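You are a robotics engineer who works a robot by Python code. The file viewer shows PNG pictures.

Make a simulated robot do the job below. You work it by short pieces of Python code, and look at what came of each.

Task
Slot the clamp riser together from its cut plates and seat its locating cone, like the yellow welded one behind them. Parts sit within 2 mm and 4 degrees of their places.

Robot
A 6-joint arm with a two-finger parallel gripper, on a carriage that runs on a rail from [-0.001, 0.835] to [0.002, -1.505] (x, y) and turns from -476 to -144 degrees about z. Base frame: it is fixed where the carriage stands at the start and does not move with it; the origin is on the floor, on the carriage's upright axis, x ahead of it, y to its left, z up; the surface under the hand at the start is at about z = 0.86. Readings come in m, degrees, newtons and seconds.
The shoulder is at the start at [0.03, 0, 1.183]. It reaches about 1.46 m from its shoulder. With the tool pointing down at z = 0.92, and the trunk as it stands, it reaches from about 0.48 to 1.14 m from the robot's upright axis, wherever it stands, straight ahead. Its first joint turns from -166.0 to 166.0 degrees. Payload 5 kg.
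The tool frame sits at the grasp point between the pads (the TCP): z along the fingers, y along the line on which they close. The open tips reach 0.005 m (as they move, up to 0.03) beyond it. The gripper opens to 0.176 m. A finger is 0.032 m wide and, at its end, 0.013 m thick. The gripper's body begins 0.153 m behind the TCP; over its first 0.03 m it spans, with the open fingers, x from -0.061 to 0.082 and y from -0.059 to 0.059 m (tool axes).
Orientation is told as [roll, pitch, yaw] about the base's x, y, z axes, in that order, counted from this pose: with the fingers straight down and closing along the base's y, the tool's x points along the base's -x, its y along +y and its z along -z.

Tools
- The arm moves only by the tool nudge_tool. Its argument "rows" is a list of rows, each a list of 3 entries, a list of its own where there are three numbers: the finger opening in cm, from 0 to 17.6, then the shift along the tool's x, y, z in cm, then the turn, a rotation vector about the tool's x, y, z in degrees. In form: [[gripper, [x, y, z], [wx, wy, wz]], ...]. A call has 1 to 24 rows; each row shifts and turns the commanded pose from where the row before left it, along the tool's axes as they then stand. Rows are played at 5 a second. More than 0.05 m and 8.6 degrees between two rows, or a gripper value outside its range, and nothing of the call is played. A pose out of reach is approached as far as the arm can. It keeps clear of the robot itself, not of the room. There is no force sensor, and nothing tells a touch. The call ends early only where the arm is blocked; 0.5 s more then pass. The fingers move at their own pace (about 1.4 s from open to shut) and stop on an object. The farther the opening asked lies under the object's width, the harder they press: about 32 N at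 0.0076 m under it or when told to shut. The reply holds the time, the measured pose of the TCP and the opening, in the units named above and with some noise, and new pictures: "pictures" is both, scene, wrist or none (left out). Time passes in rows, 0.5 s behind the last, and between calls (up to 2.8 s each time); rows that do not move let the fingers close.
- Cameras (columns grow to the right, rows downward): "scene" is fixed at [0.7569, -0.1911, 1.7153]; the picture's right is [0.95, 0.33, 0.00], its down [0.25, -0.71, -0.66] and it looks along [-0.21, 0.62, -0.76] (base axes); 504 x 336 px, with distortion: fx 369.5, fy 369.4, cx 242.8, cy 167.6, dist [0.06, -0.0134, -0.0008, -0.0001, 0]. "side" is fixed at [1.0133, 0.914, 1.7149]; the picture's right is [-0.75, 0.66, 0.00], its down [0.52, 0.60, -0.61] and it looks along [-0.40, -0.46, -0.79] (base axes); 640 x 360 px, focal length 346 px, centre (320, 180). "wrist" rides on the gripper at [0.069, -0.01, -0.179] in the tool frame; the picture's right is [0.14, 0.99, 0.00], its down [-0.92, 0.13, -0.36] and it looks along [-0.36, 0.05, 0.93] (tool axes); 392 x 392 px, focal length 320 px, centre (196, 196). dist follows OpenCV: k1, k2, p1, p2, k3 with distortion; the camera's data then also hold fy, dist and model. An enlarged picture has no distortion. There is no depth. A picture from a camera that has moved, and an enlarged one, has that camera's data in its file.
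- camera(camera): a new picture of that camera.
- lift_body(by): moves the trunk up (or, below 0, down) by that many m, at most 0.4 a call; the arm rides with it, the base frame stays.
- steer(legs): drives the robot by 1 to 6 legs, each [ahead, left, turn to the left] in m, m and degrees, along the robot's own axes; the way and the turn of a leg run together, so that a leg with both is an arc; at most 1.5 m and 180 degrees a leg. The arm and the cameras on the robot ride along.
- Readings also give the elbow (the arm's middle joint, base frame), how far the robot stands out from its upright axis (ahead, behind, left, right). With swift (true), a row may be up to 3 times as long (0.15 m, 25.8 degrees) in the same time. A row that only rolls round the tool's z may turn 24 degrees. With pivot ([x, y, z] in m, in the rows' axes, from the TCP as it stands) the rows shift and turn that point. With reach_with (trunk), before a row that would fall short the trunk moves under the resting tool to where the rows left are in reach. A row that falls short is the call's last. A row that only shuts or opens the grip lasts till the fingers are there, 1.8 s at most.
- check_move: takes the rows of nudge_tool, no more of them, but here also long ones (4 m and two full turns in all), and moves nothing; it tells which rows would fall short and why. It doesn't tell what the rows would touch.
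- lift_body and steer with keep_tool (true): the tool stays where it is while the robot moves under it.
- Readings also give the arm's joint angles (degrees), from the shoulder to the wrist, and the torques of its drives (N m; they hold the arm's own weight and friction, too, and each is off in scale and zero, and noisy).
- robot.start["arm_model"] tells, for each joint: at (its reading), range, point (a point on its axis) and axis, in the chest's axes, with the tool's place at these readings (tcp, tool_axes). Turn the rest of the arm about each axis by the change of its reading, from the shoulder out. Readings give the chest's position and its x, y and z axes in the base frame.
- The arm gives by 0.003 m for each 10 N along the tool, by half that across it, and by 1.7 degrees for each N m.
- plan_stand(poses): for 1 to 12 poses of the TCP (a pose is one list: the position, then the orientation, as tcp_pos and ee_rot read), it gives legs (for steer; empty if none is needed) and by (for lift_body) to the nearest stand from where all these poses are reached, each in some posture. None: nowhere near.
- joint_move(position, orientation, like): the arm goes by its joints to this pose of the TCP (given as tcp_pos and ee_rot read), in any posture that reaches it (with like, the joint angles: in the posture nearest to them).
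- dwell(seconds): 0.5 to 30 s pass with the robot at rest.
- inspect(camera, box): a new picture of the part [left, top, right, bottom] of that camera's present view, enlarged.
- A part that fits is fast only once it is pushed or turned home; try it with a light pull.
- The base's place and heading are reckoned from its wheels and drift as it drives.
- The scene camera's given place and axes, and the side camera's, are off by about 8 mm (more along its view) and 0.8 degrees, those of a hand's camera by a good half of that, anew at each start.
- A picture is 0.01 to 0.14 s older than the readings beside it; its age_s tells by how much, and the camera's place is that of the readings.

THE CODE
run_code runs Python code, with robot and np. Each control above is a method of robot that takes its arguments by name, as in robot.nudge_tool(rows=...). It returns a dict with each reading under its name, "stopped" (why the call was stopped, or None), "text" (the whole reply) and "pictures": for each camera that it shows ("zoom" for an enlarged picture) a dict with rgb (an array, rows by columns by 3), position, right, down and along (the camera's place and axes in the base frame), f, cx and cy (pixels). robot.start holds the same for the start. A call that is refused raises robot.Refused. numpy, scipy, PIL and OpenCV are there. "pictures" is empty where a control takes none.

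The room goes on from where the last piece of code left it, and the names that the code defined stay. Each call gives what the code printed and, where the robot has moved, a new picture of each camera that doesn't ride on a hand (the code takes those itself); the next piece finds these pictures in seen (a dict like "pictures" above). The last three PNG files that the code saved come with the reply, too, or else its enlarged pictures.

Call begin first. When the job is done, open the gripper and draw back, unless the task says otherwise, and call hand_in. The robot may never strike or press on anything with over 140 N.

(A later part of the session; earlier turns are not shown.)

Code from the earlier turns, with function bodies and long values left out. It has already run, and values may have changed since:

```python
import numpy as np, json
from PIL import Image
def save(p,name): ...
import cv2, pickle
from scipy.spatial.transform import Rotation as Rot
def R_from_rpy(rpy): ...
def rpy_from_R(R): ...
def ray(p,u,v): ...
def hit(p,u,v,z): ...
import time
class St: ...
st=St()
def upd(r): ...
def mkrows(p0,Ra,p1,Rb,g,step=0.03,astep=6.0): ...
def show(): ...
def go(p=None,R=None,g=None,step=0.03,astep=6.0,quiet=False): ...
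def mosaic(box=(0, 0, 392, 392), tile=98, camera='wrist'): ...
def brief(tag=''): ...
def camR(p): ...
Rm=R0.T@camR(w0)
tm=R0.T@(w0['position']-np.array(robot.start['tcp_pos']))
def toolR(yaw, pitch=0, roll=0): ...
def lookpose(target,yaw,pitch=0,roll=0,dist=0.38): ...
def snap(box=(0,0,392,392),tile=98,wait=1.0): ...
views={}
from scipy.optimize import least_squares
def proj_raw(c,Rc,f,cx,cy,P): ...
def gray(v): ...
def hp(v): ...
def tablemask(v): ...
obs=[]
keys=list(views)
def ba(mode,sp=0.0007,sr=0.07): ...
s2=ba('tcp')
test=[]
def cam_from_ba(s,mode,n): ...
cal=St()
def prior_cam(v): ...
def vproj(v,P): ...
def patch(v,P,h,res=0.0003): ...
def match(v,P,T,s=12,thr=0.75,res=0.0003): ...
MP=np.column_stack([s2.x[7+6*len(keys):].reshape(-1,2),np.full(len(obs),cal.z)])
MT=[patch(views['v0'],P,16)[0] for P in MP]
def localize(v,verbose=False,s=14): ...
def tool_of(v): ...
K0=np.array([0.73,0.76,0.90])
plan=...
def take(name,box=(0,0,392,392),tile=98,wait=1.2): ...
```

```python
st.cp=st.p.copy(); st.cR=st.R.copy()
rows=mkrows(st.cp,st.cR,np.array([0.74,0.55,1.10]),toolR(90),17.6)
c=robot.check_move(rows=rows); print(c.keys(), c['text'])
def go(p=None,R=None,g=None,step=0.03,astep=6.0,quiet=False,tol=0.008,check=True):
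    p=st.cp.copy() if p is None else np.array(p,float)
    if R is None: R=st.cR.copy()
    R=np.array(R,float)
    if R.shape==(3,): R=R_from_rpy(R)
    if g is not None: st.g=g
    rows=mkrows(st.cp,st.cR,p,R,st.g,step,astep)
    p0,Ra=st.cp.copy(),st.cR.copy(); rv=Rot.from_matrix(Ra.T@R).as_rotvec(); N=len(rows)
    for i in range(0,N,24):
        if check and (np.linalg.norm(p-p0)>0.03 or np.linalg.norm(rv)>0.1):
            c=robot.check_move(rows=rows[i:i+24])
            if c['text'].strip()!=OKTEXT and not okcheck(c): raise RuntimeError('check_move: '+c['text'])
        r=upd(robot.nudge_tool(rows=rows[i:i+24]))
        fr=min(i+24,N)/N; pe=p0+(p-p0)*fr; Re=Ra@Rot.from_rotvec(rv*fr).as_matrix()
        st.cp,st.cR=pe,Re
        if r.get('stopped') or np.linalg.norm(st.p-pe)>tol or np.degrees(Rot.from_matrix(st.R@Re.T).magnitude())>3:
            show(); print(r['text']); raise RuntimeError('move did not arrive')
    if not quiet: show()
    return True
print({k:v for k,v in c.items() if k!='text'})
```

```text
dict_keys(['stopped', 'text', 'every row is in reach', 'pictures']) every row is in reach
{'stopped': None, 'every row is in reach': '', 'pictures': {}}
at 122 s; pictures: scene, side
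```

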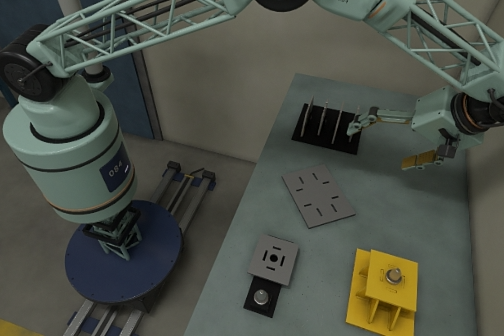

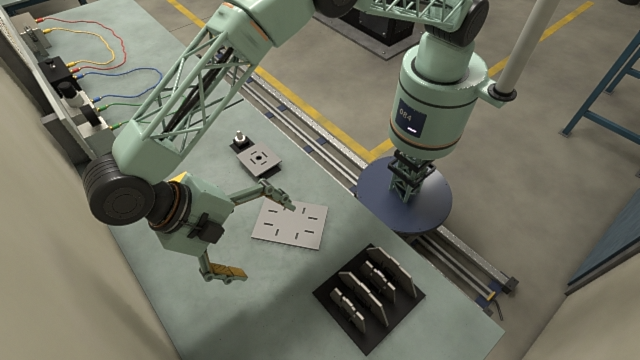

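```python
OKTEXT='every row is in reach'
def okcheck(c): return False
go([0.74,0.55,1.10],toolR(90))
take('m0')
go([0.739,0.695,1.07],toolR(90)); take('r5')
go([0.66,0.76,1.08],toolR(0)); take('r6')
go([0.62,0.745,1.05],toolR(0,-14)); take('r7')
go([0.68,0.45,1.10],toolR(0)); take('m1')
go([0.62,0.20,1.07],toolR(0)); take('t0')
go([0.68,0.20,1.07],toolR(-70)); take('t1')
save(views['r7'],'a.png'); save(views['t0'],'b.png'); save(views['t1'],'c.png')
```

```text
t 123.9 tcp [0.7383, 0.5497, 1.1] rot [-0.7, -0.5, 89.8] w 0.1759 err mm [-1.7 -0.3  0. ] aerr [ 0.5 -0.7 -0.2] q [-12.1, 29.0, 0.0, 105.5, 0.5, 44.7, -78.4] tq [-0.05, -65.31, 4.28, -10.52, 0.16, -0.06, 0.65]
t 126.5 tcp [0.7395, 0.6952, 1.0698] rot [0.4, 0.4, 89.7] w 0.1759 err mm [ 0.5  0.2 -0.2] aerr [-0.4  0.4 -0.3] q [-23.1, 34.1, 0.0, 99.8, -0.5, 46.6, -66.8] tq [-0.3, -63.32, 6.65, -12.73, 0.02, 0.51, 0.64]
t 131.1 tcp [0.6598, 0.7595, 1.0811] rot [0.1, 0.1, -0.2] w 0.1759 err mm [-0.2 -0.5  1.1] aerr [ 0.1  0.1 -0.2] q [-30.0, 30.5, 0.0, 105.7, 0.0, 43.8, 30.0] tq [0.23, -59.77, 5.41, -12.58, 0.18, 0.44, 0.58]
t 133.3 tcp [0.6213, 0.746, 1.0527] rot [0.2, -14.2, -0.1] w 0.1759 err mm [1.3 1.  2.7] aerr [ 0.19 -0.2  -0.05] q [-34.4, 26.1, 0.0, 121.5, -21.1, 21.8, 53.1] tq [-0.91, -51.22, 3.66, -12.58, 0.06, -0.17, 0.58]
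t 137.1 tcp [0.6791, 0.4512, 1.1035] rot [0.8, 0.0, -0.4] w 0.1759 err mm [-0.9  1.2  3.5] aerr [ 0.8 -0.  -0.4] q [-4.4, 24.2, 0.0, 114.5, 1.0, 41.3, 3.6] tq [0.66, -52.4, 6.07, -9.83, 0.65, 0.56, 0.4]
t 140.5 tcp [0.6183, 0.1999, 1.0722] rot [0.7, 0.0, -0.1] w 0.1759 err mm [-1.7 -0.1  2.2] aerr [ 0.7 -0.  -0.1] q [18.8, 24.4, 0.0, 119.3, 1.1, 36.5, -19.8] tq [0.26, -51.86, 4.81, -11.45, 0.64, 0.06, 0.22]
t 144.5 tcp [0.6799, 0.2002, 1.0714] rot [-0.5, 0.0, -69.9] w 0.1759 err mm [-0.1  0.2  1.4] aerr [-0.17  0.47  0.1 ] q [16.6, 28.1, 0.0, 112.0, -0.2, 40.2, 53.2] tq [0.28, -57.59, 4.06, -11.31, 0.14, 0.34, 0.58]
at 146 s; pictures: scene, side, a.png, b.png, c.png
```

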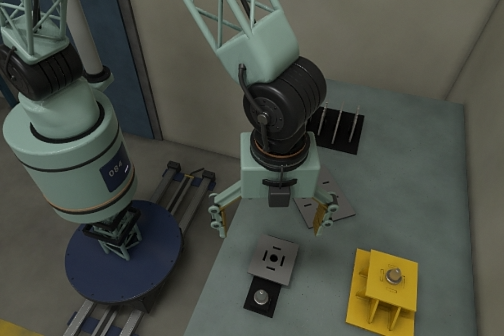

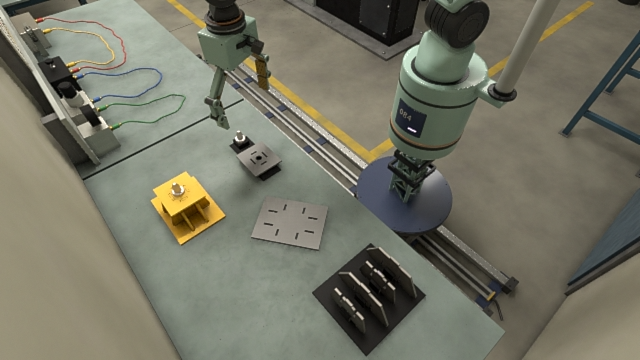

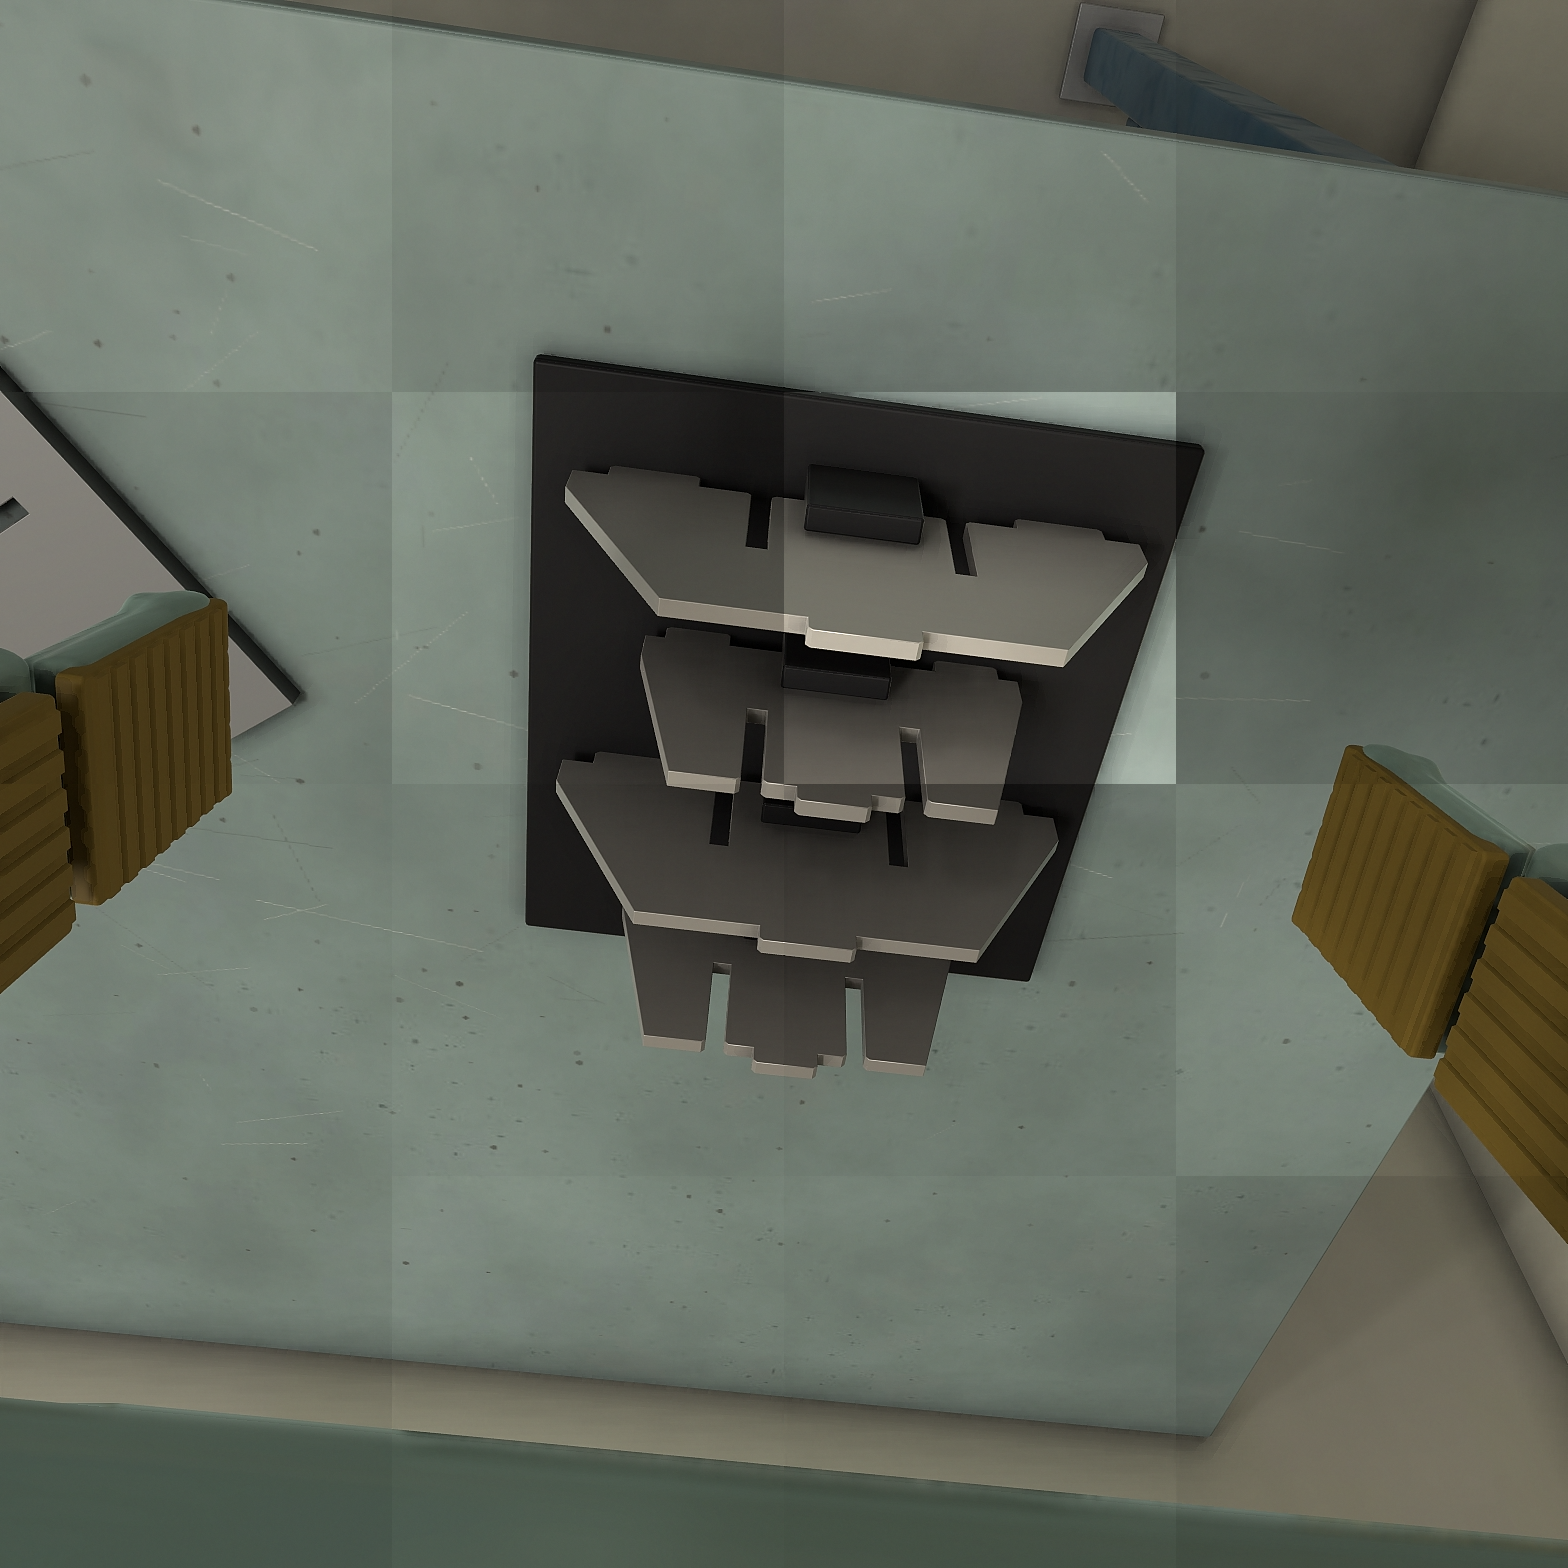

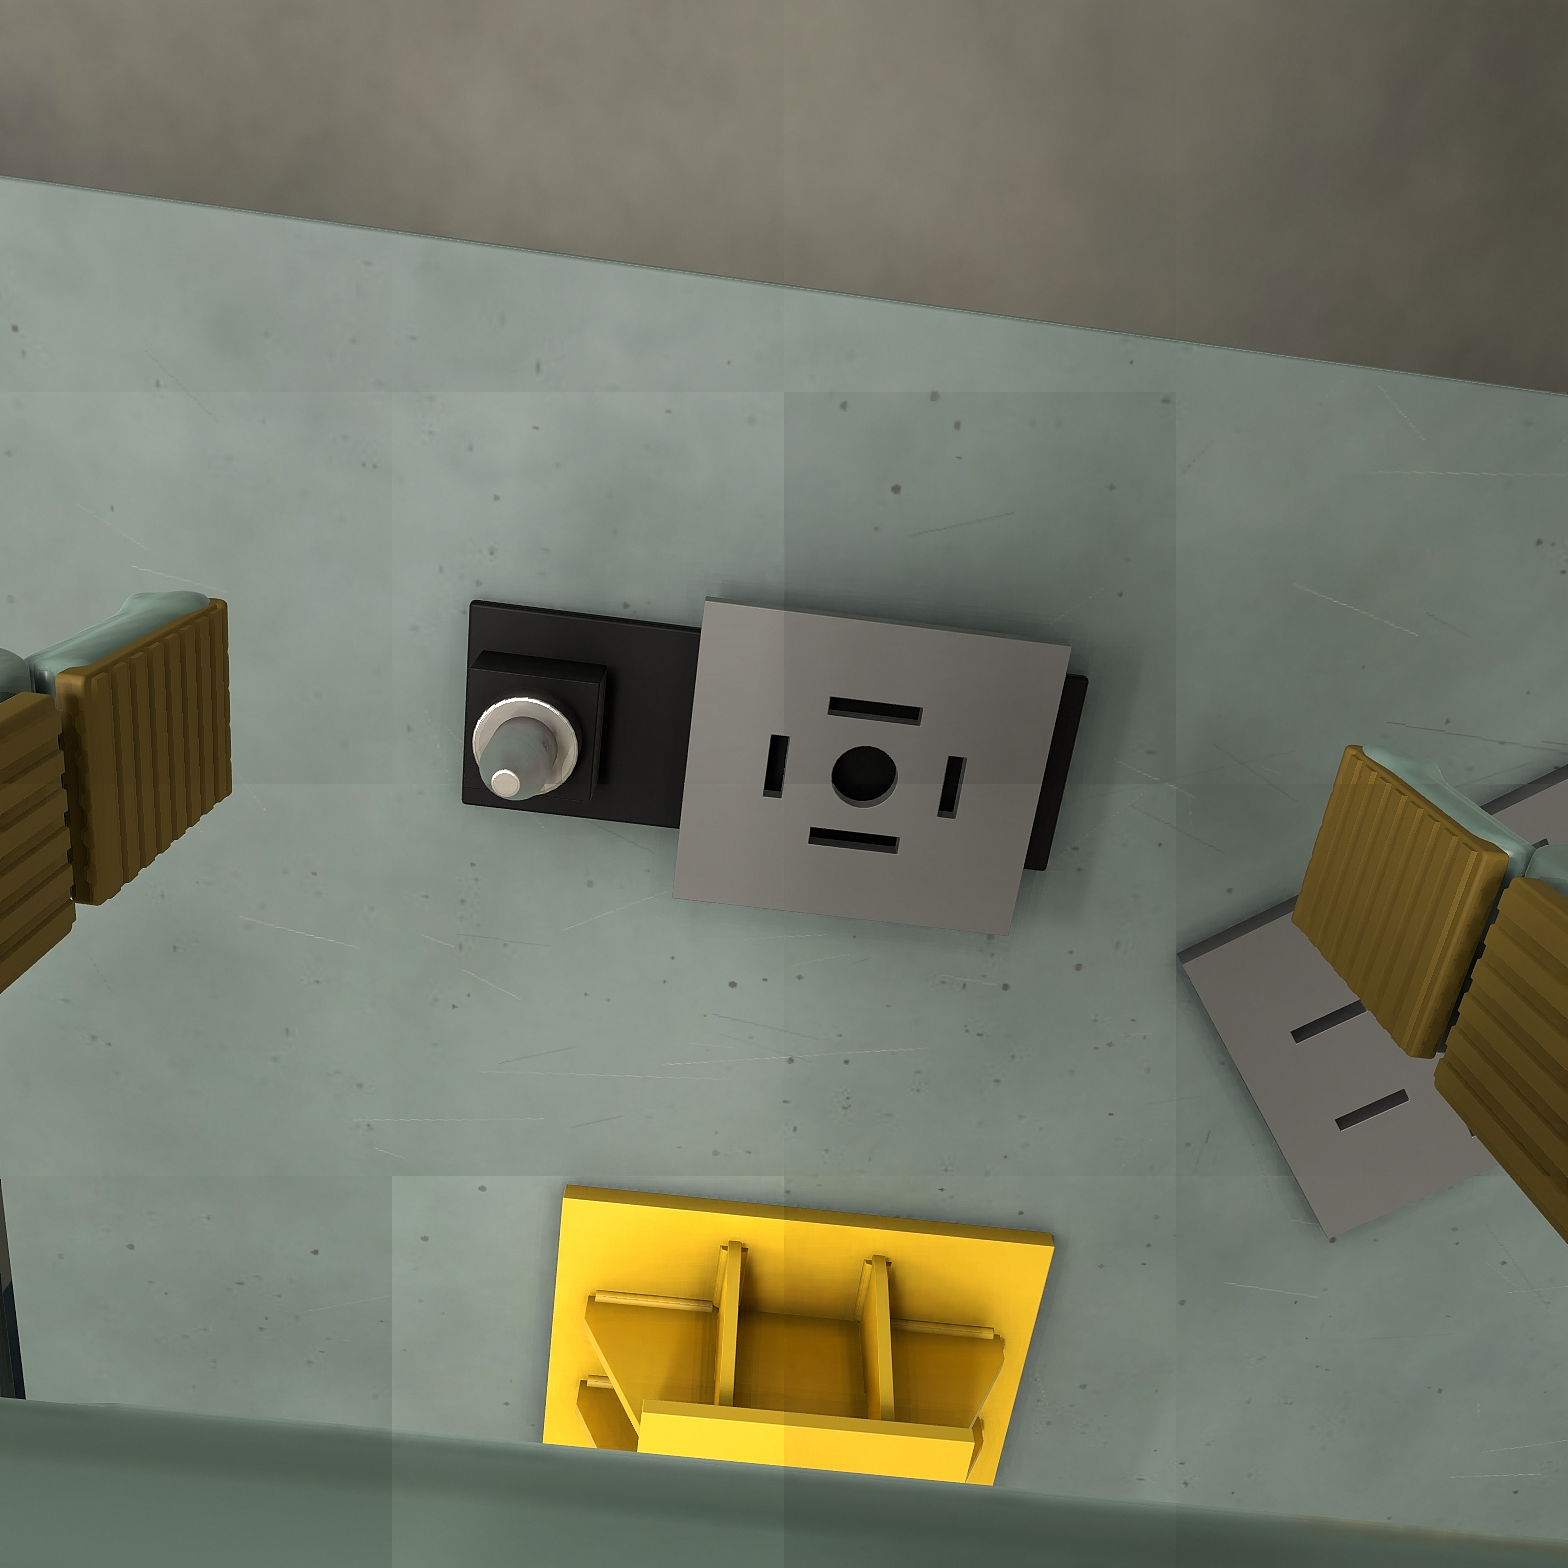

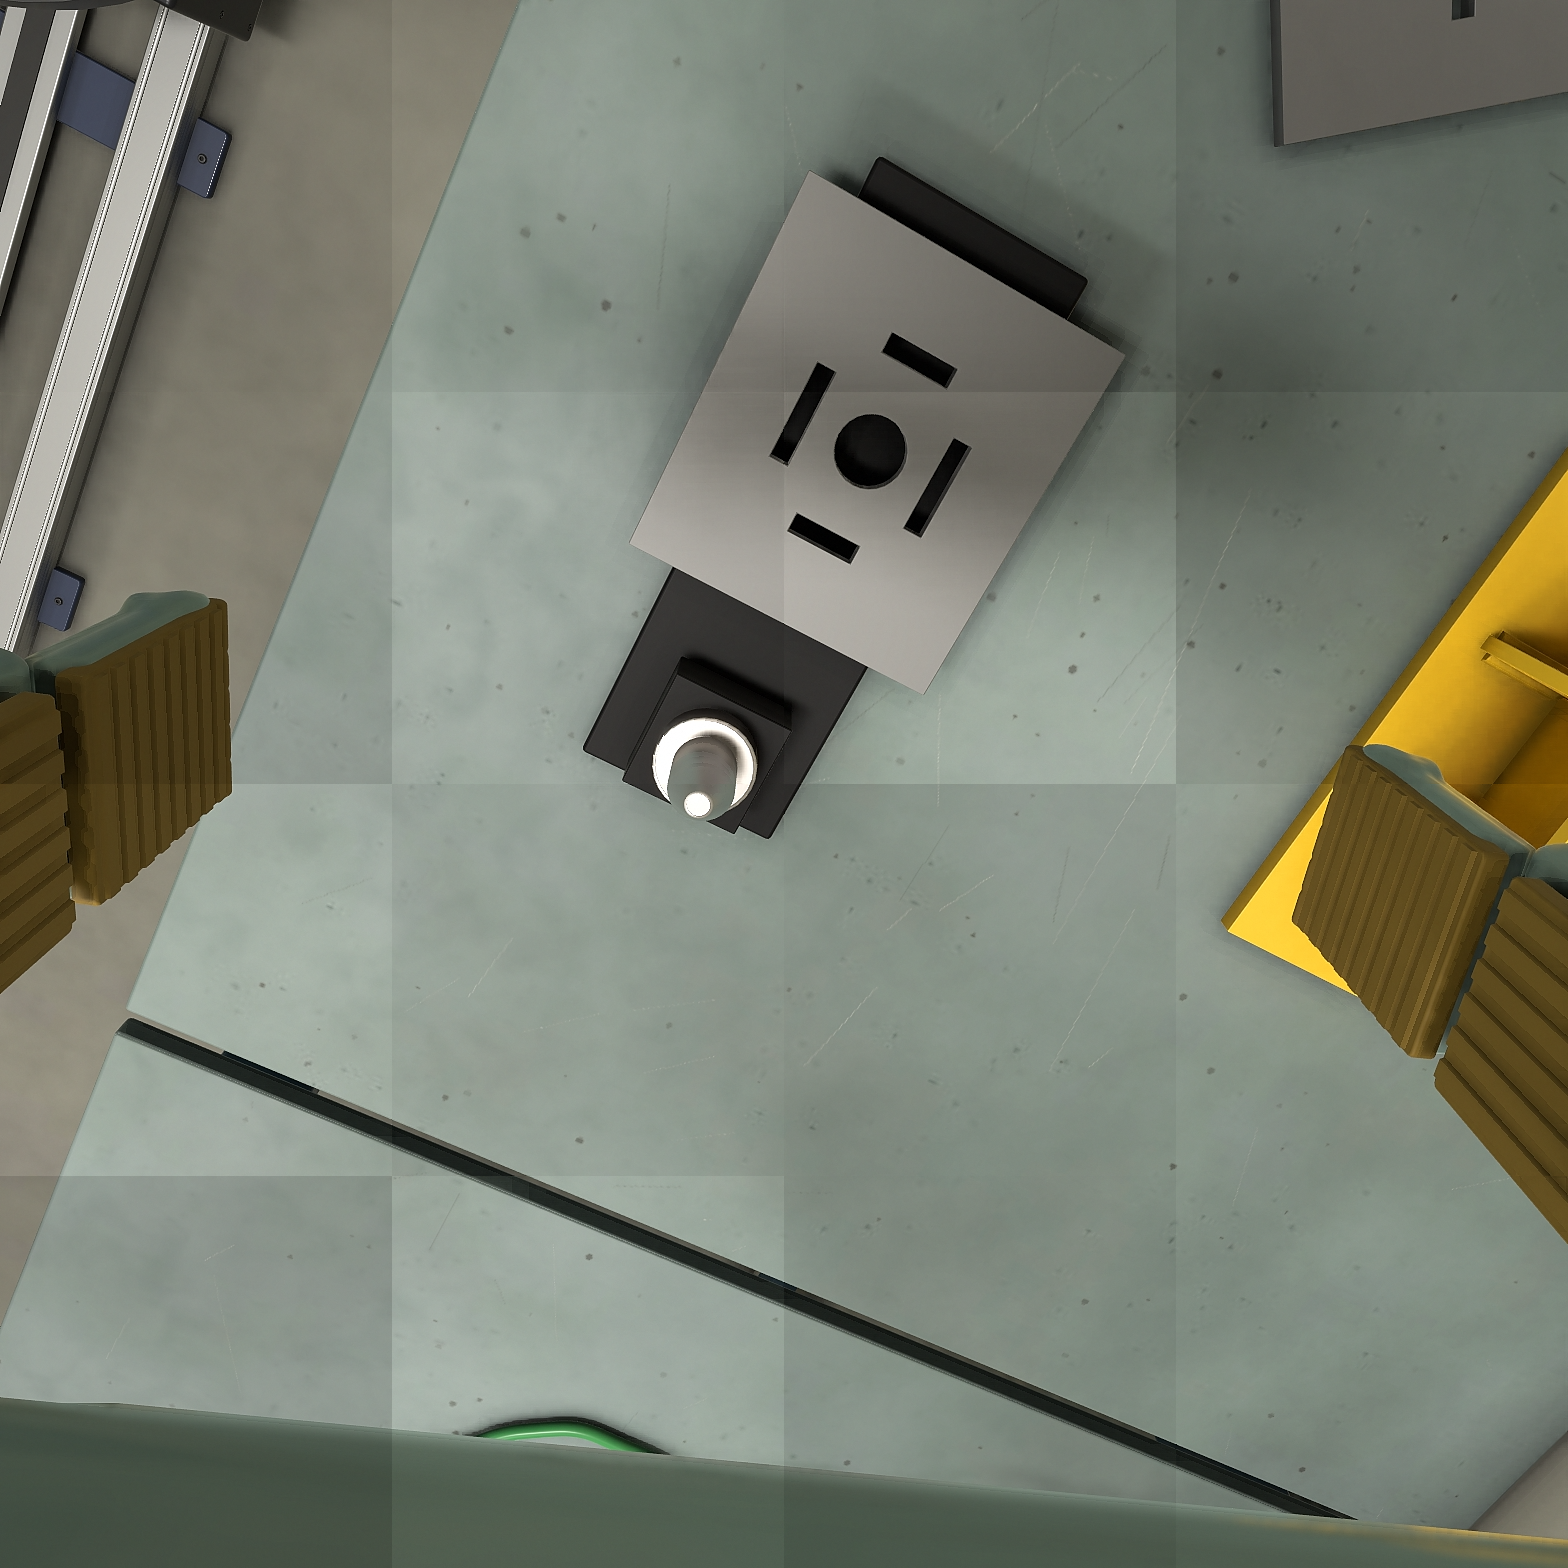

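```python
go([0.70,0.31,1.06],toolR(-90,-22)); take('t2')
go([0.70,0.15,1.09],toolR(60)); take('t3')
go([0.80,0.22,1.16],toolR(0,5)); take('y0')
go([0.66,0.40,1.25],toolR(0,5)); take('h0')
go([0.72,0.46,1.10],toolR(38)); go([0.735,0.47,0.96]); take('l0')
go([0.735,0.48,0.99],toolR(-52)); take('l1')
go([0.735,0.48,1.08])
save(views['t2'],'a.png'); save(views['y0'],'b.png'); save(views['l0'],'c.png')
```

```text
t 147.1 tcp [0.6977, 0.3097, 1.0607] rot [0.0, -22.5, -90.3] w 0.1759 err mm [-2.3 -0.3  0.7] aerr [-0.5  0.  -0.3] q [-3.5, 29.9, 0.0, 114.7, -34.5, 42.4, 120.7] tq [-1.82, -56.11, 5.02, -10.3, -0.47, 0.75, 0.91]
t 154.2 tcp [0.6998, 0.1508, 1.0916] rot [0.4, -0.2, 60.1] w 0.1759 err mm [-0.2  0.8  1.6] aerr [0.37 0.25 0.1 ] q [20.2, 29.2, 0.0, 106.5, 0.3, 44.5, -80.9] tq [-0.14, -60.42, 4.64, -11.03, -0.15, 0.32, 0.82]
t 158.0 tcp [0.7991, 0.2202, 1.1613] rot [-0.1, 5.3, 0.0] w 0.1759 err mm [-0.9  0.2  1.3] aerr [-0.1   0.3   0.01] q [12.3, 33.6, 0.0, 88.1, -1.4, 63.6, -11.9] tq [1.26, -65.57, 5.94, -13.9, 0.06, 0.67, 0.84]
t 161.4 tcp [0.6606, 0.4003, 1.2523] rot [-0.3, 4.6, 0.0] w 0.1759 err mm [0.6 0.3 2.3] aerr [-0.3  -0.4   0.03] q [-0.7, 17.1, 0.0, 104.6, -0.4, 63.0, 0.4] tq [-1.09, -48.71, 5.84, -14.66, -0.11, 0.28, 0.73]
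t 164.4 tcp [0.7183, 0.4599, 1.1015] rot [0.2, 0.6, 38.1] w 0.1759 err mm [-1.7 -0.1  1.5] aerr [-0.21  0.6   0.1 ] q [-5.5, 27.1, 0.0, 109.0, -0.3, 44.3, -32.7] tq [0.7, -52.86, 5.4, -13.33, 0.01, 0.65, 0.78]
t 165.8 tcp [0.7353, 0.4705, 0.9607] rot [0.1, 0.2, 37.9] w 0.1759 err mm [0.3 0.5 0.7] aerr [-0.04  0.22 -0.1 ] q [-6.1, 37.4, 0.0, 111.7, -0.1, 31.3, -32.1] tq [-0.73, -59.07, 3.95, -9.28, 0.29, 0.49, 0.53]
t 170.4 tcp [0.7326, 0.4814, 0.9912] rot [-0.1, 0.2, -52.2] w 0.1759 err mm [-2.4  1.4  1.2] aerr [ 0.1  0.2 -0.2] q [-6.9, 35.1, 0.0, 111.1, 0.2, 33.9, 58.7] tq [0.43, -61.0, 5.06, -10.61, -0.04, 0.32, 0.5]
t 172.6 tcp [0.7338, 0.4812, 1.0804] rot [0.2, 0.1, -52.1] w 0.1759 err mm [-1.2  1.2  0.4] aerr [ 0.2 -0.1 -0.1] q [-6.8, 29.2, 0.0, 108.1, 0.2, 42.7, 58.5] tq [0.36, -59.89, 5.28, -10.74, 0.23, 0.49, 0.87]
at 173 s; pictures: scene, side, a.png, b.png, c.png
```

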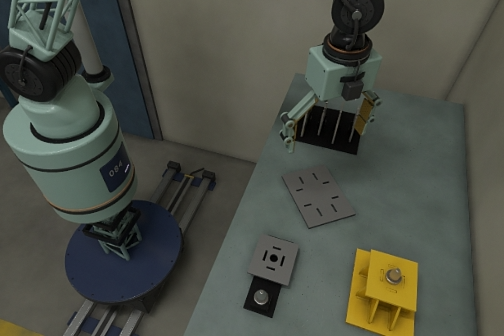

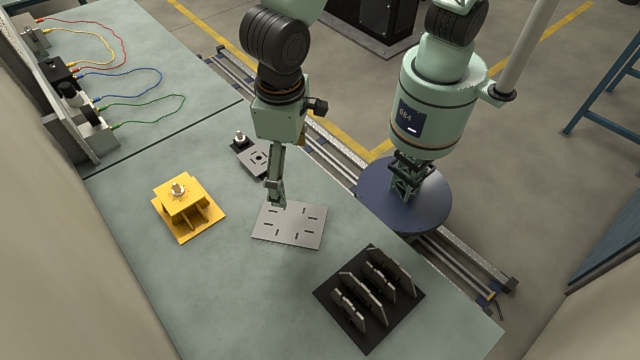

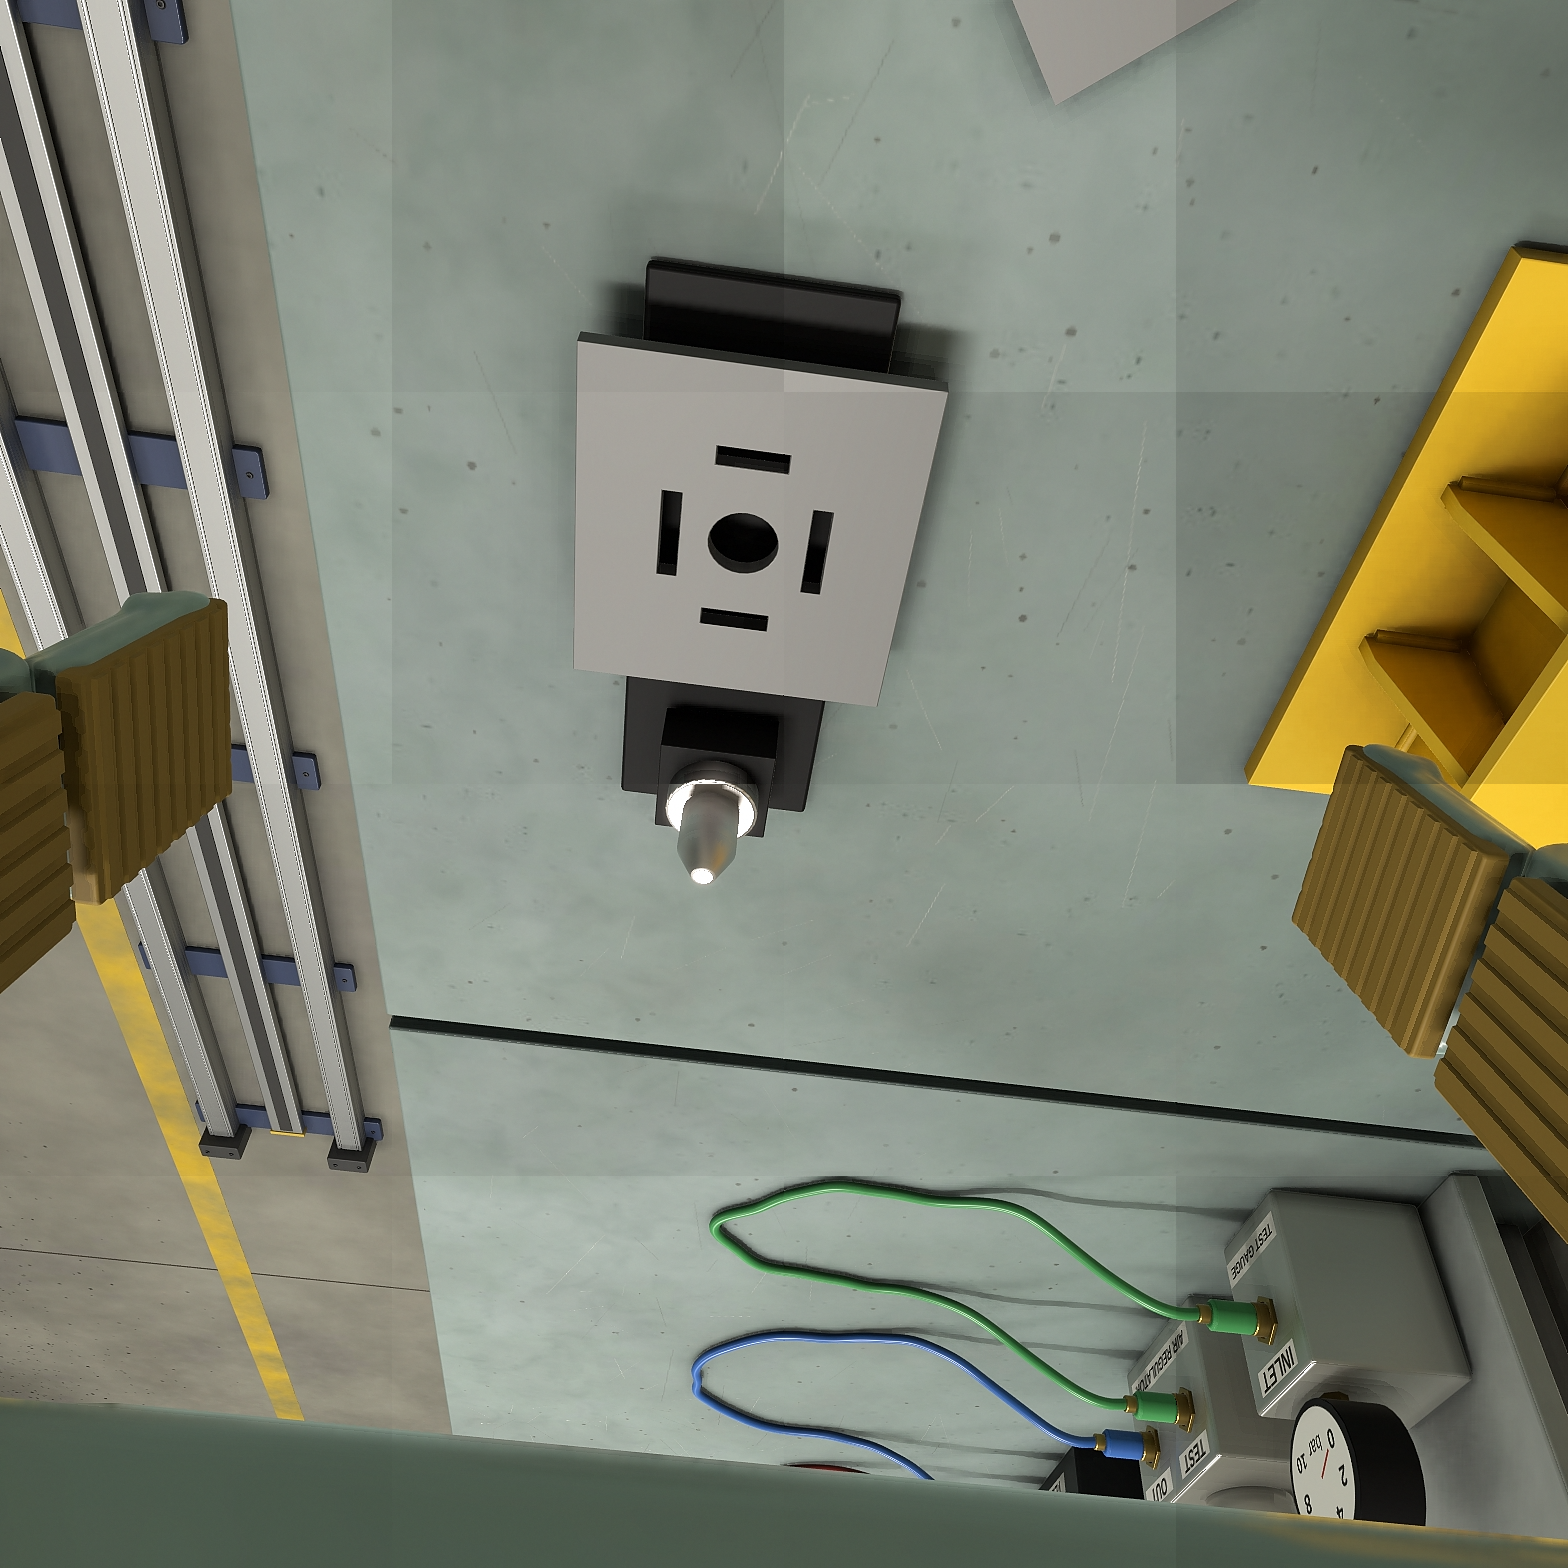

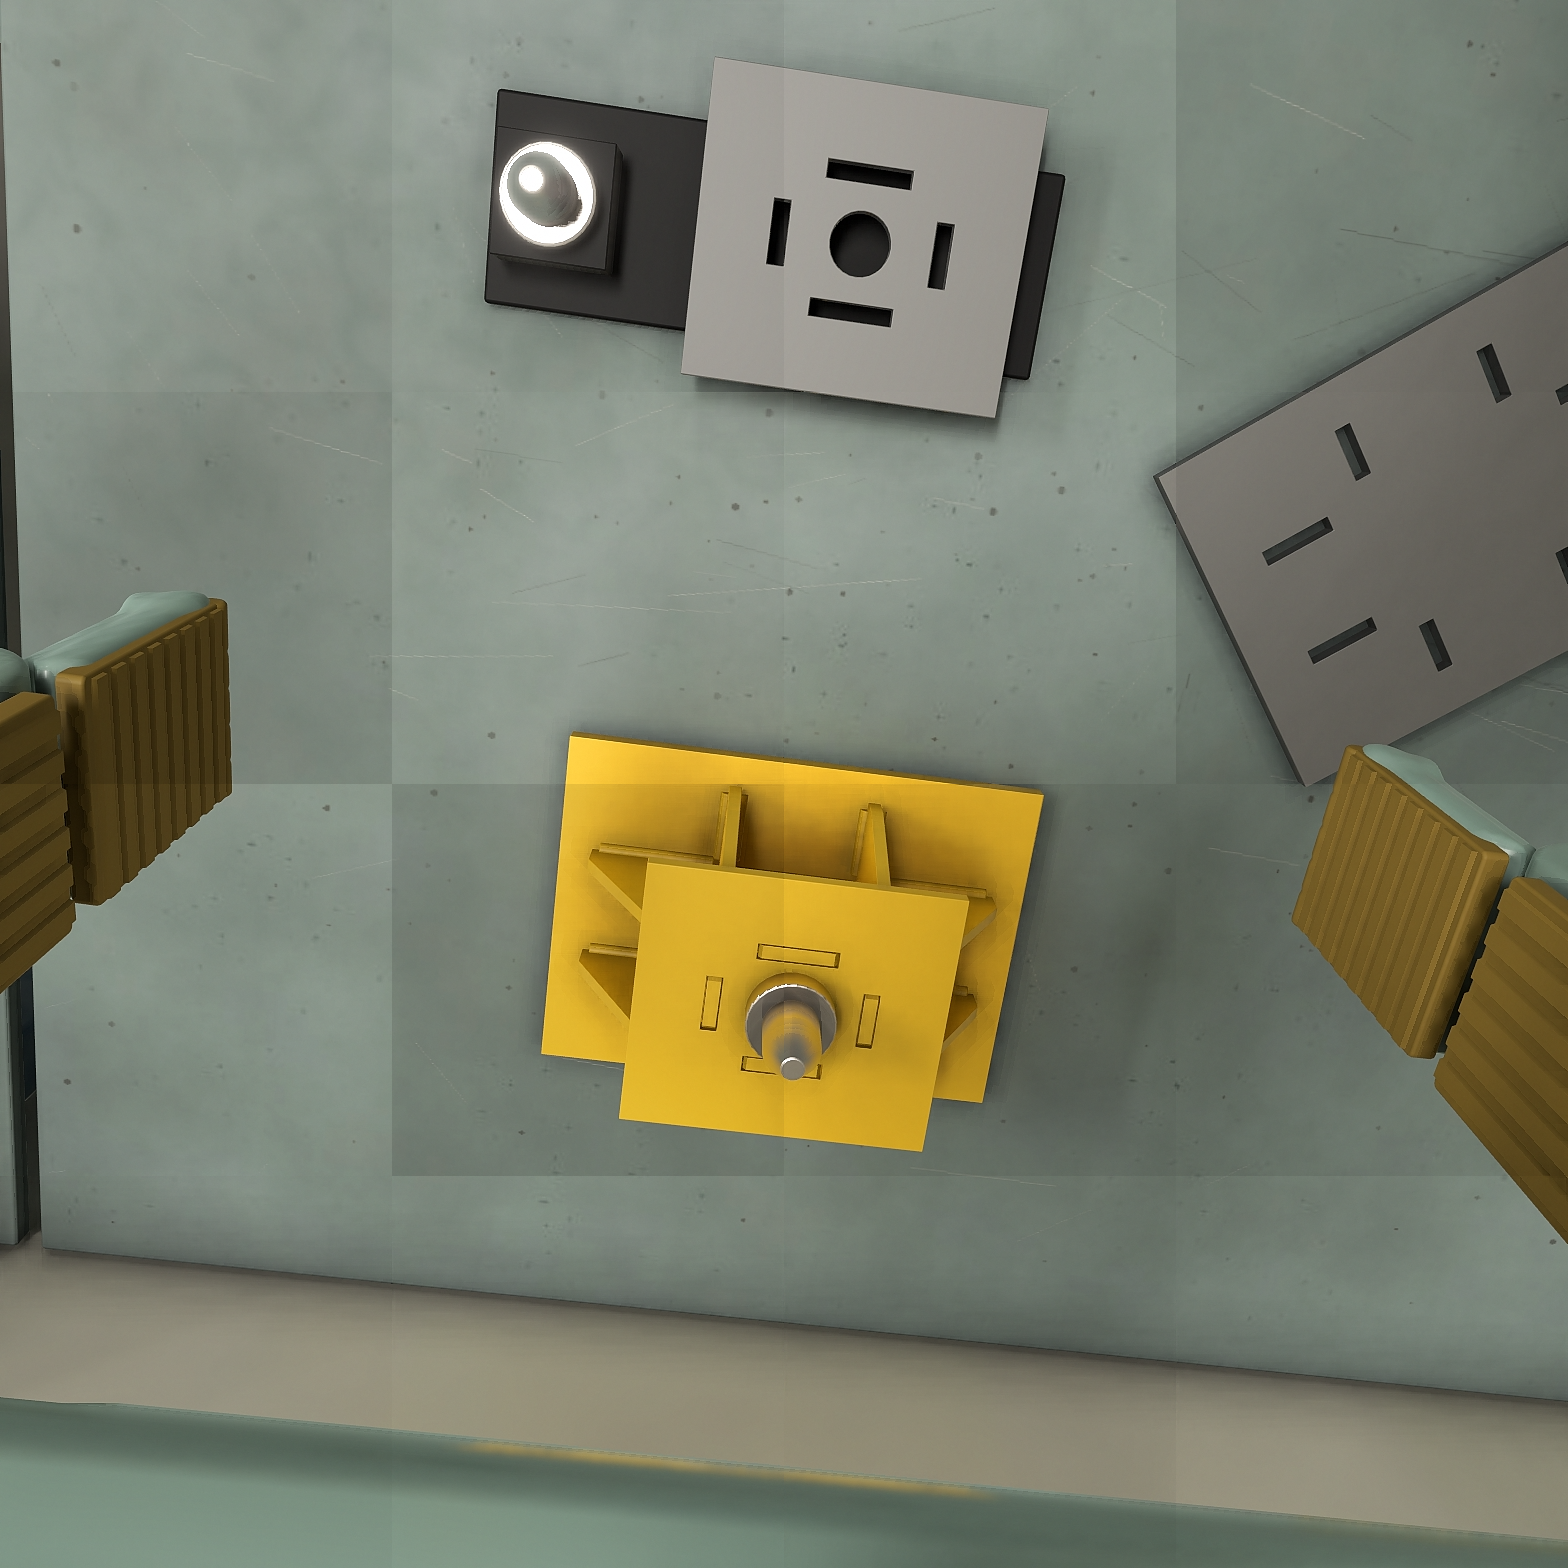

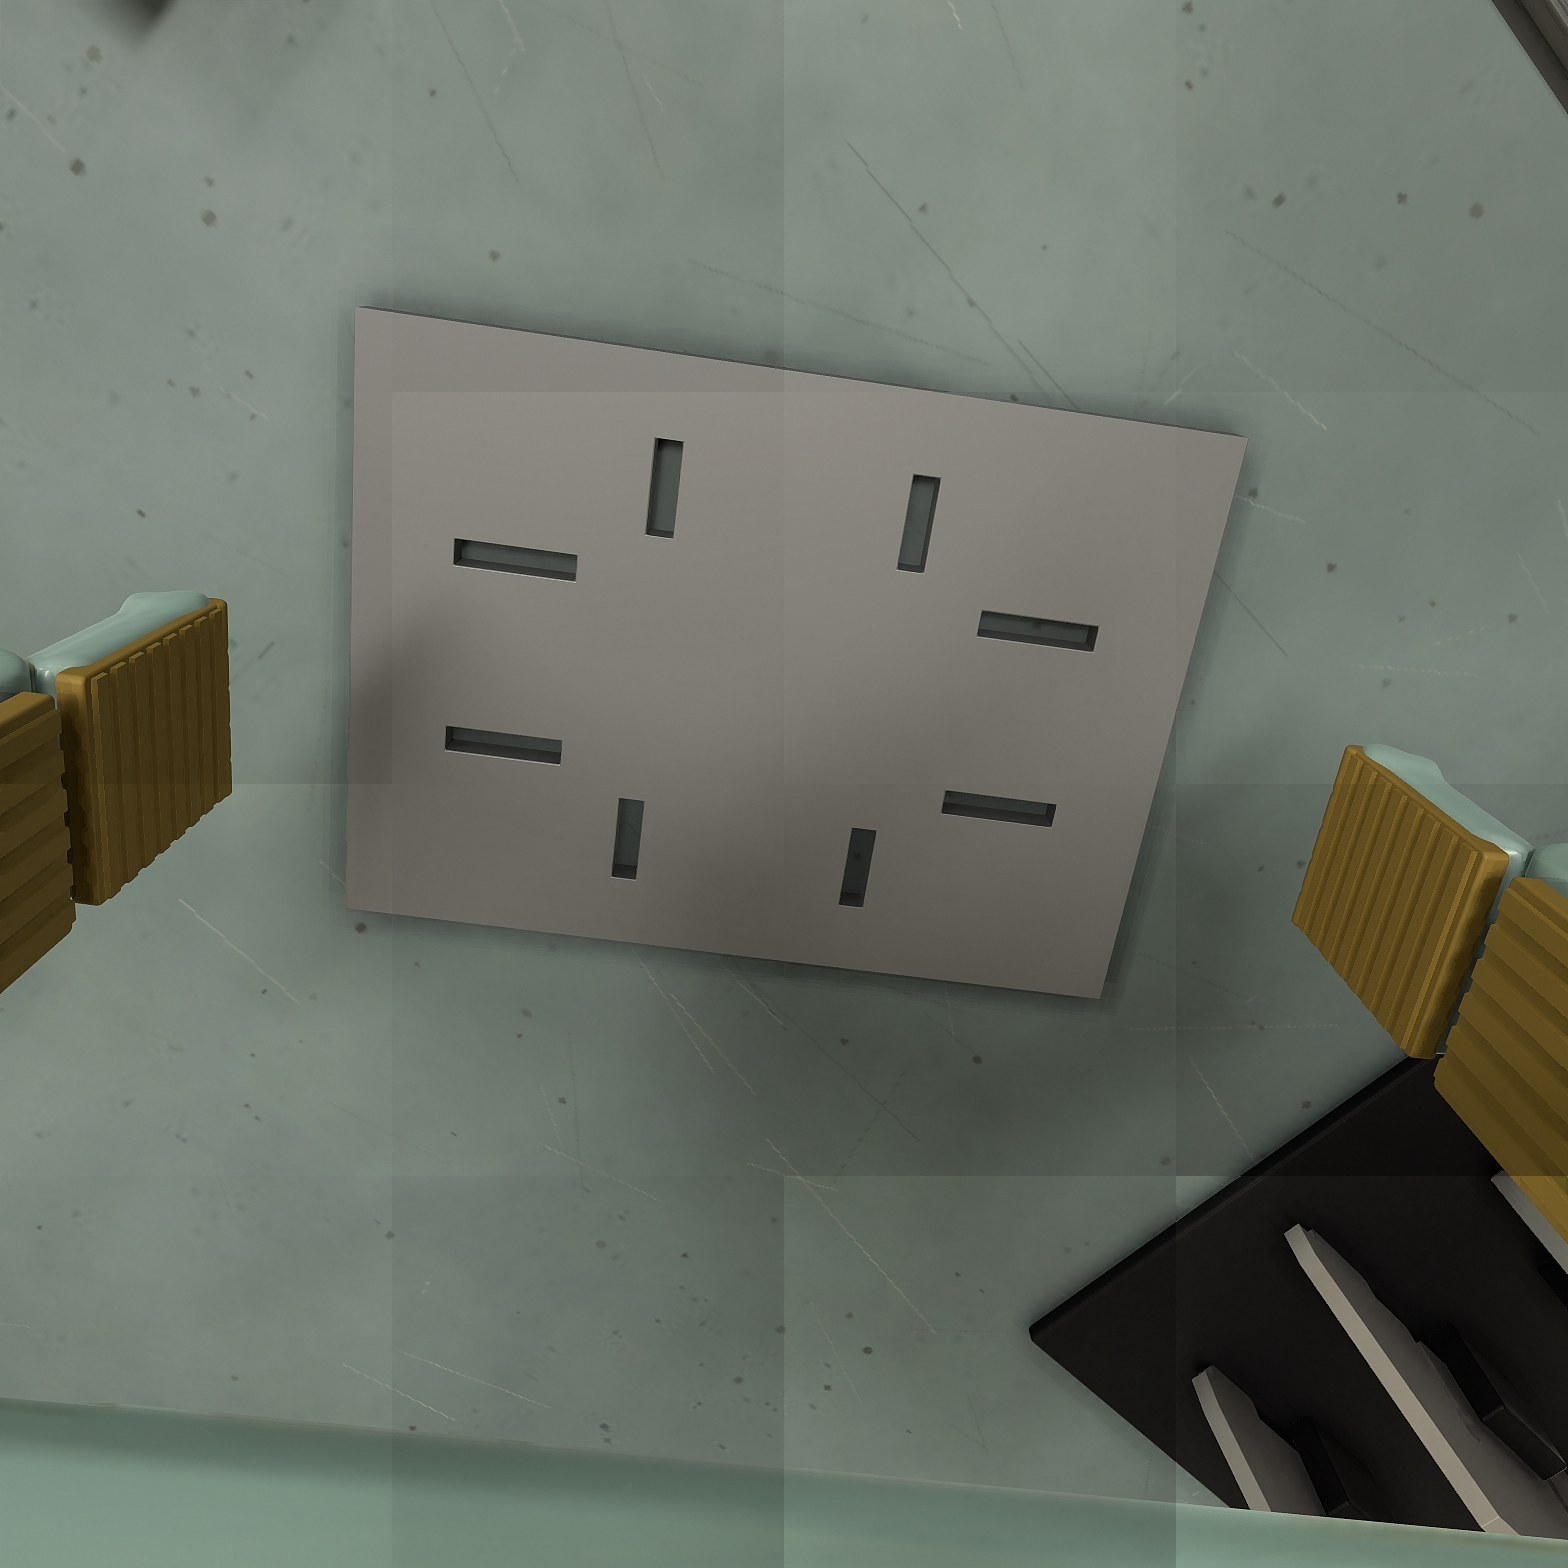

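```python
from scipy.sparse import lil_matrix
cal.dt=np.array([-0.0008,-0.0013,-0.003])
for k,v in views.items():
    v['c'],v['Rc']=prior_cam(v)
    if 'hp' not in v: v['hp']=hp(v); v['tm']=tablemask(v)
cal.z=0.8607
def detect(v,thr=0.03):
    X0,Y0,res=0.56,0.03,0.0003; nx,ny=1800,2900
    gx,gy=np.meshgrid(X0+np.arange(nx)*res,Y0+np.arange(ny)*res)
    G=np.column_stack([gx.ravel(),gy.ravel(),np.full(gx.size,cal.z)])
    uv=vproj(v,G).astype(np.float32).reshape(ny,nx,2)
    I=cv2.remap(v['hp'],uv[...,0],uv[...,1],cv2.INTER_LINEAR); M=cv2.erode(cv2.remap(v['tm'],uv[...,0],uv[...,1],cv2.INTER_NEAREST),np.ones((33,33),np.uint8))
    b=cv2.GaussianBlur(-I,(0,0),1.5)*M; mx=cv2.dilate(b,np.ones((25,25),np.uint8))
    ys,xs=np.where((b==mx)&(b>thr))
    P=np.column_stack([X0+xs*res,Y0+ys*res,np.full(len(xs),cal.z)])
    d=P-v['c']; dist=np.linalg.norm(d,axis=1); cosi=-d[:,2]/dist; ca=(d@v['Rc'][:,2])/dist
    return P,dist*ca/np.sqrt(cosi),b[ys,xs]
cand=[]
for k,v in views.items():
    P,q,b=detect(v); cand+=[(qq,k,pp) for pp,qq in zip(P,q) if qq<0.62]
cand.sort(key=lambda a:a[0]); print(len(cand))
sel=[]
for q,k,P in cand:
    if sel and np.min(np.linalg.norm(np.array([s_[2] for s_ in sel])-P,axis=1))<0.005: continue
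    sel.append((q,k,P))
print(len(sel))
t0=time.time()
tracks=[]
for q,k,P in sel:
    T=patch(views[k],P,16)[0]; o={k:vproj(views[k],P)[0]}
    for k2,v in views.items():
        if k2==k: continue
        u=match(v,P,T,s=14,thr=0.78)
        if u is not None: o[k2]=u
    if len(o)>=3: tracks.append((k,P,o,T))
print(len(tracks),time.time()-t0,{k:sum(k in t[2] for t in tracks) for k in views})
```

```text
2237
525
405 11.373001098632812 {'v0': 135, 'v5': 126, 'v6': 164, 'v3': 70, 'v4': 127, 'v1': 139, 'v2': 92, 'v7': 98, 'r0': 163, 'r1': 116, 'r4': 149, 'r2': 90, 'r3': 124, 'm0': 198, 'r5': 105, 'r6': 148, 'r7': 153, 'm1': 192, 't0': 71, 't1': 47, 't2': 14, 't3': 60, 'y0': 87, 'h0': 151, 'l0': 72, 'l1': 62}
at 173 s; pictures: none, as the robot has not moved
```

```python
import scipy.sparse as sps
def gba(tracks,vk,iters=12,drop=None):
    nv=len(vk); npt=len(tracks)
    OI=[];OK=[];UV=[]
    for n,t in enumerate(tracks):
        for k,u in t[2].items():
            if k in vk: OI.append(n);OK.append(vk.index(k));UV.append(u)
    OI=np.array(OI);OK=np.array(OK);UV=np.array(UV)
    C=np.array([views[k]['c'] for k in vk]); RC=np.array([views[k]['Rc'] for k in vk]); P=np.array([t[1][:2] for t in tracks])
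    F=np.array([[views[k]['f'],views[k]['cx'],views[k]['cy']] for k in vk])
    RN=np.array([camR(views[k]) for k in vk]); CN=np.array([views[k]['position'] for k in vk]); TP=np.array([views[k]['tp'] for k in vk])
    g=np.concatenate([cal.dt*1e3,np.degrees(cal.dr),[cal.z*1e3],[0.]])   # mount, table z, focal scale (per mille)
    def res(C,RC,P,g):
        X=np.column_stack([P,np.full(npt,g[6]*1e-3)])[OI]-C[OK]
        q=np.einsum('ni,nij->nj',X,RC[OK]); f=F[OK,0]*(1+g[7]*1e-3)
        r=np.column_stack([f*q[:,0]/q[:,2]+F[OK,1]-0.5,f*q[:,1]/q[:,2]+F[OK,2]-0.5])-UV
        Rn=RC@Rot.from_rotvec(np.radians(g[3:6])).as_matrix().T
        cn=C-Rn@(g[:3]*1e-3)
        pr=np.hstack([(cn-CN)/0.0006,(cn-Rn@(Rm.T@tm)-TP)/0.0006,np.degrees(Rot.from_matrix(Rn@RN.transpose(0,2,1)).as_rotvec())/0.05])
        return r/0.12,pr
    def app(C,RC,d): return C+d[:,:3]*1e-3,Rot.from_rotvec(np.radians(d[:,3:])).as_matrix()@RC
    for it in range(iters):
        r,pr=res(C,RC,P,g); e=np.linalg.norm(r,axis=1); sc=max(3,60*0.5**it); w=1/np.sqrt(1+(e/sc)**2)
        m=len(OI); rows=[];cols=[];vals=[]
        def add(ri,ci,vv): rows.append(ri.ravel());cols.append(np.broadcast_to(ci,ri.shape).ravel());vals.append(vv.ravel())
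        RI=np.arange(2*m).reshape(m,2); PI=2*m+np.arange(9*nv).reshape(nv,9); h=1e-3
        for j in range(6):
            d=np.zeros((nv,6)); d[:,j]=h; r2,p2=res(*app(C,RC,d),P,g)
            add(RI,(8+6*OK+j)[:,None],(r2-r)/h*w[:,None]); add(PI,(8+6*np.arange(nv)+j)[:,None],(p2-pr)/h)
        for j in range(2):
            d=np.zeros(2); d[j]=h*1e-3; r2,p2=res(C,RC,P+d,g); add(RI,(8+6*nv+2*OI+j)[:,None],(r2-r)/h*w[:,None])
        for j in range(8):
            d=np.zeros(8); d[j]=h; r2,p2=res(C,RC,P,g+d); add(RI,np.array(j),(r2-r)/h*w[:,None]); add(PI,np.array(j),(p2-pr)/h)
        J=sps.coo_matrix((np.concatenate(vals),(np.concatenate(rows),np.concatenate(cols))),shape=(2*m+9*nv,8+6*nv+2*npt)).tocsr()
        rr=np.concatenate([(r*w[:,None]).ravel(),pr.ravel()])
        H=(J.T@J).toarray()+1e-6*np.eye(J.shape[1]); b=J.T@rr; H[7,7]+=1/0.5**2; b[7]+=g[7]/0.5**2
        dx=-np.linalg.solve(H,b)
        g=g+dx[:8]; C,RC=app(C,RC,dx[8:8+6*nv].reshape(nv,6)); P=P+dx[8+6*nv:].reshape(-1,2)*1e-3
    r,pr=res(C,RC,P,g); e=np.linalg.norm(r,axis=1)*0.12
    print('median px',np.median(e).round(3),'outl',(e>0.8).mean().round(3),'g',g.round(3),'sd',np.sqrt(np.diag(np.linalg.inv(H))[:8]).round(3))
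    print('prior resid mean',(pr.mean(0)*np.array([.6]*6+[.05]*3)).round(2),'sd',(pr.std(0)*np.array([.6]*6+[.05]*3)).round(2))
    return C,RC,P,g,e,OI,OK
vk=list(views)
C,RC,P,g,e,OI,OK=gba(tracks,vk)
```

```text
median px 0.092 outl 0.003 g [-1.17800e+00 -9.29000e-01 -1.11860e+01 -4.76000e-01  2.01000e-01
  2.87000e-01  8.59906e+02 -3.09000e-01] sd [0.113 0.191 0.377 0.01  0.013 0.023 0.377 0.1  ]
prior resid mean [-0.02  0.08 -0.03  0.02 -0.08  0.03 -0.   -0.01  0.  ] sd [0.73 0.71 0.52 0.65 0.63 0.6  0.04 0.05 0.04]
at 173 s; pictures: none, as the robot has not moved
```

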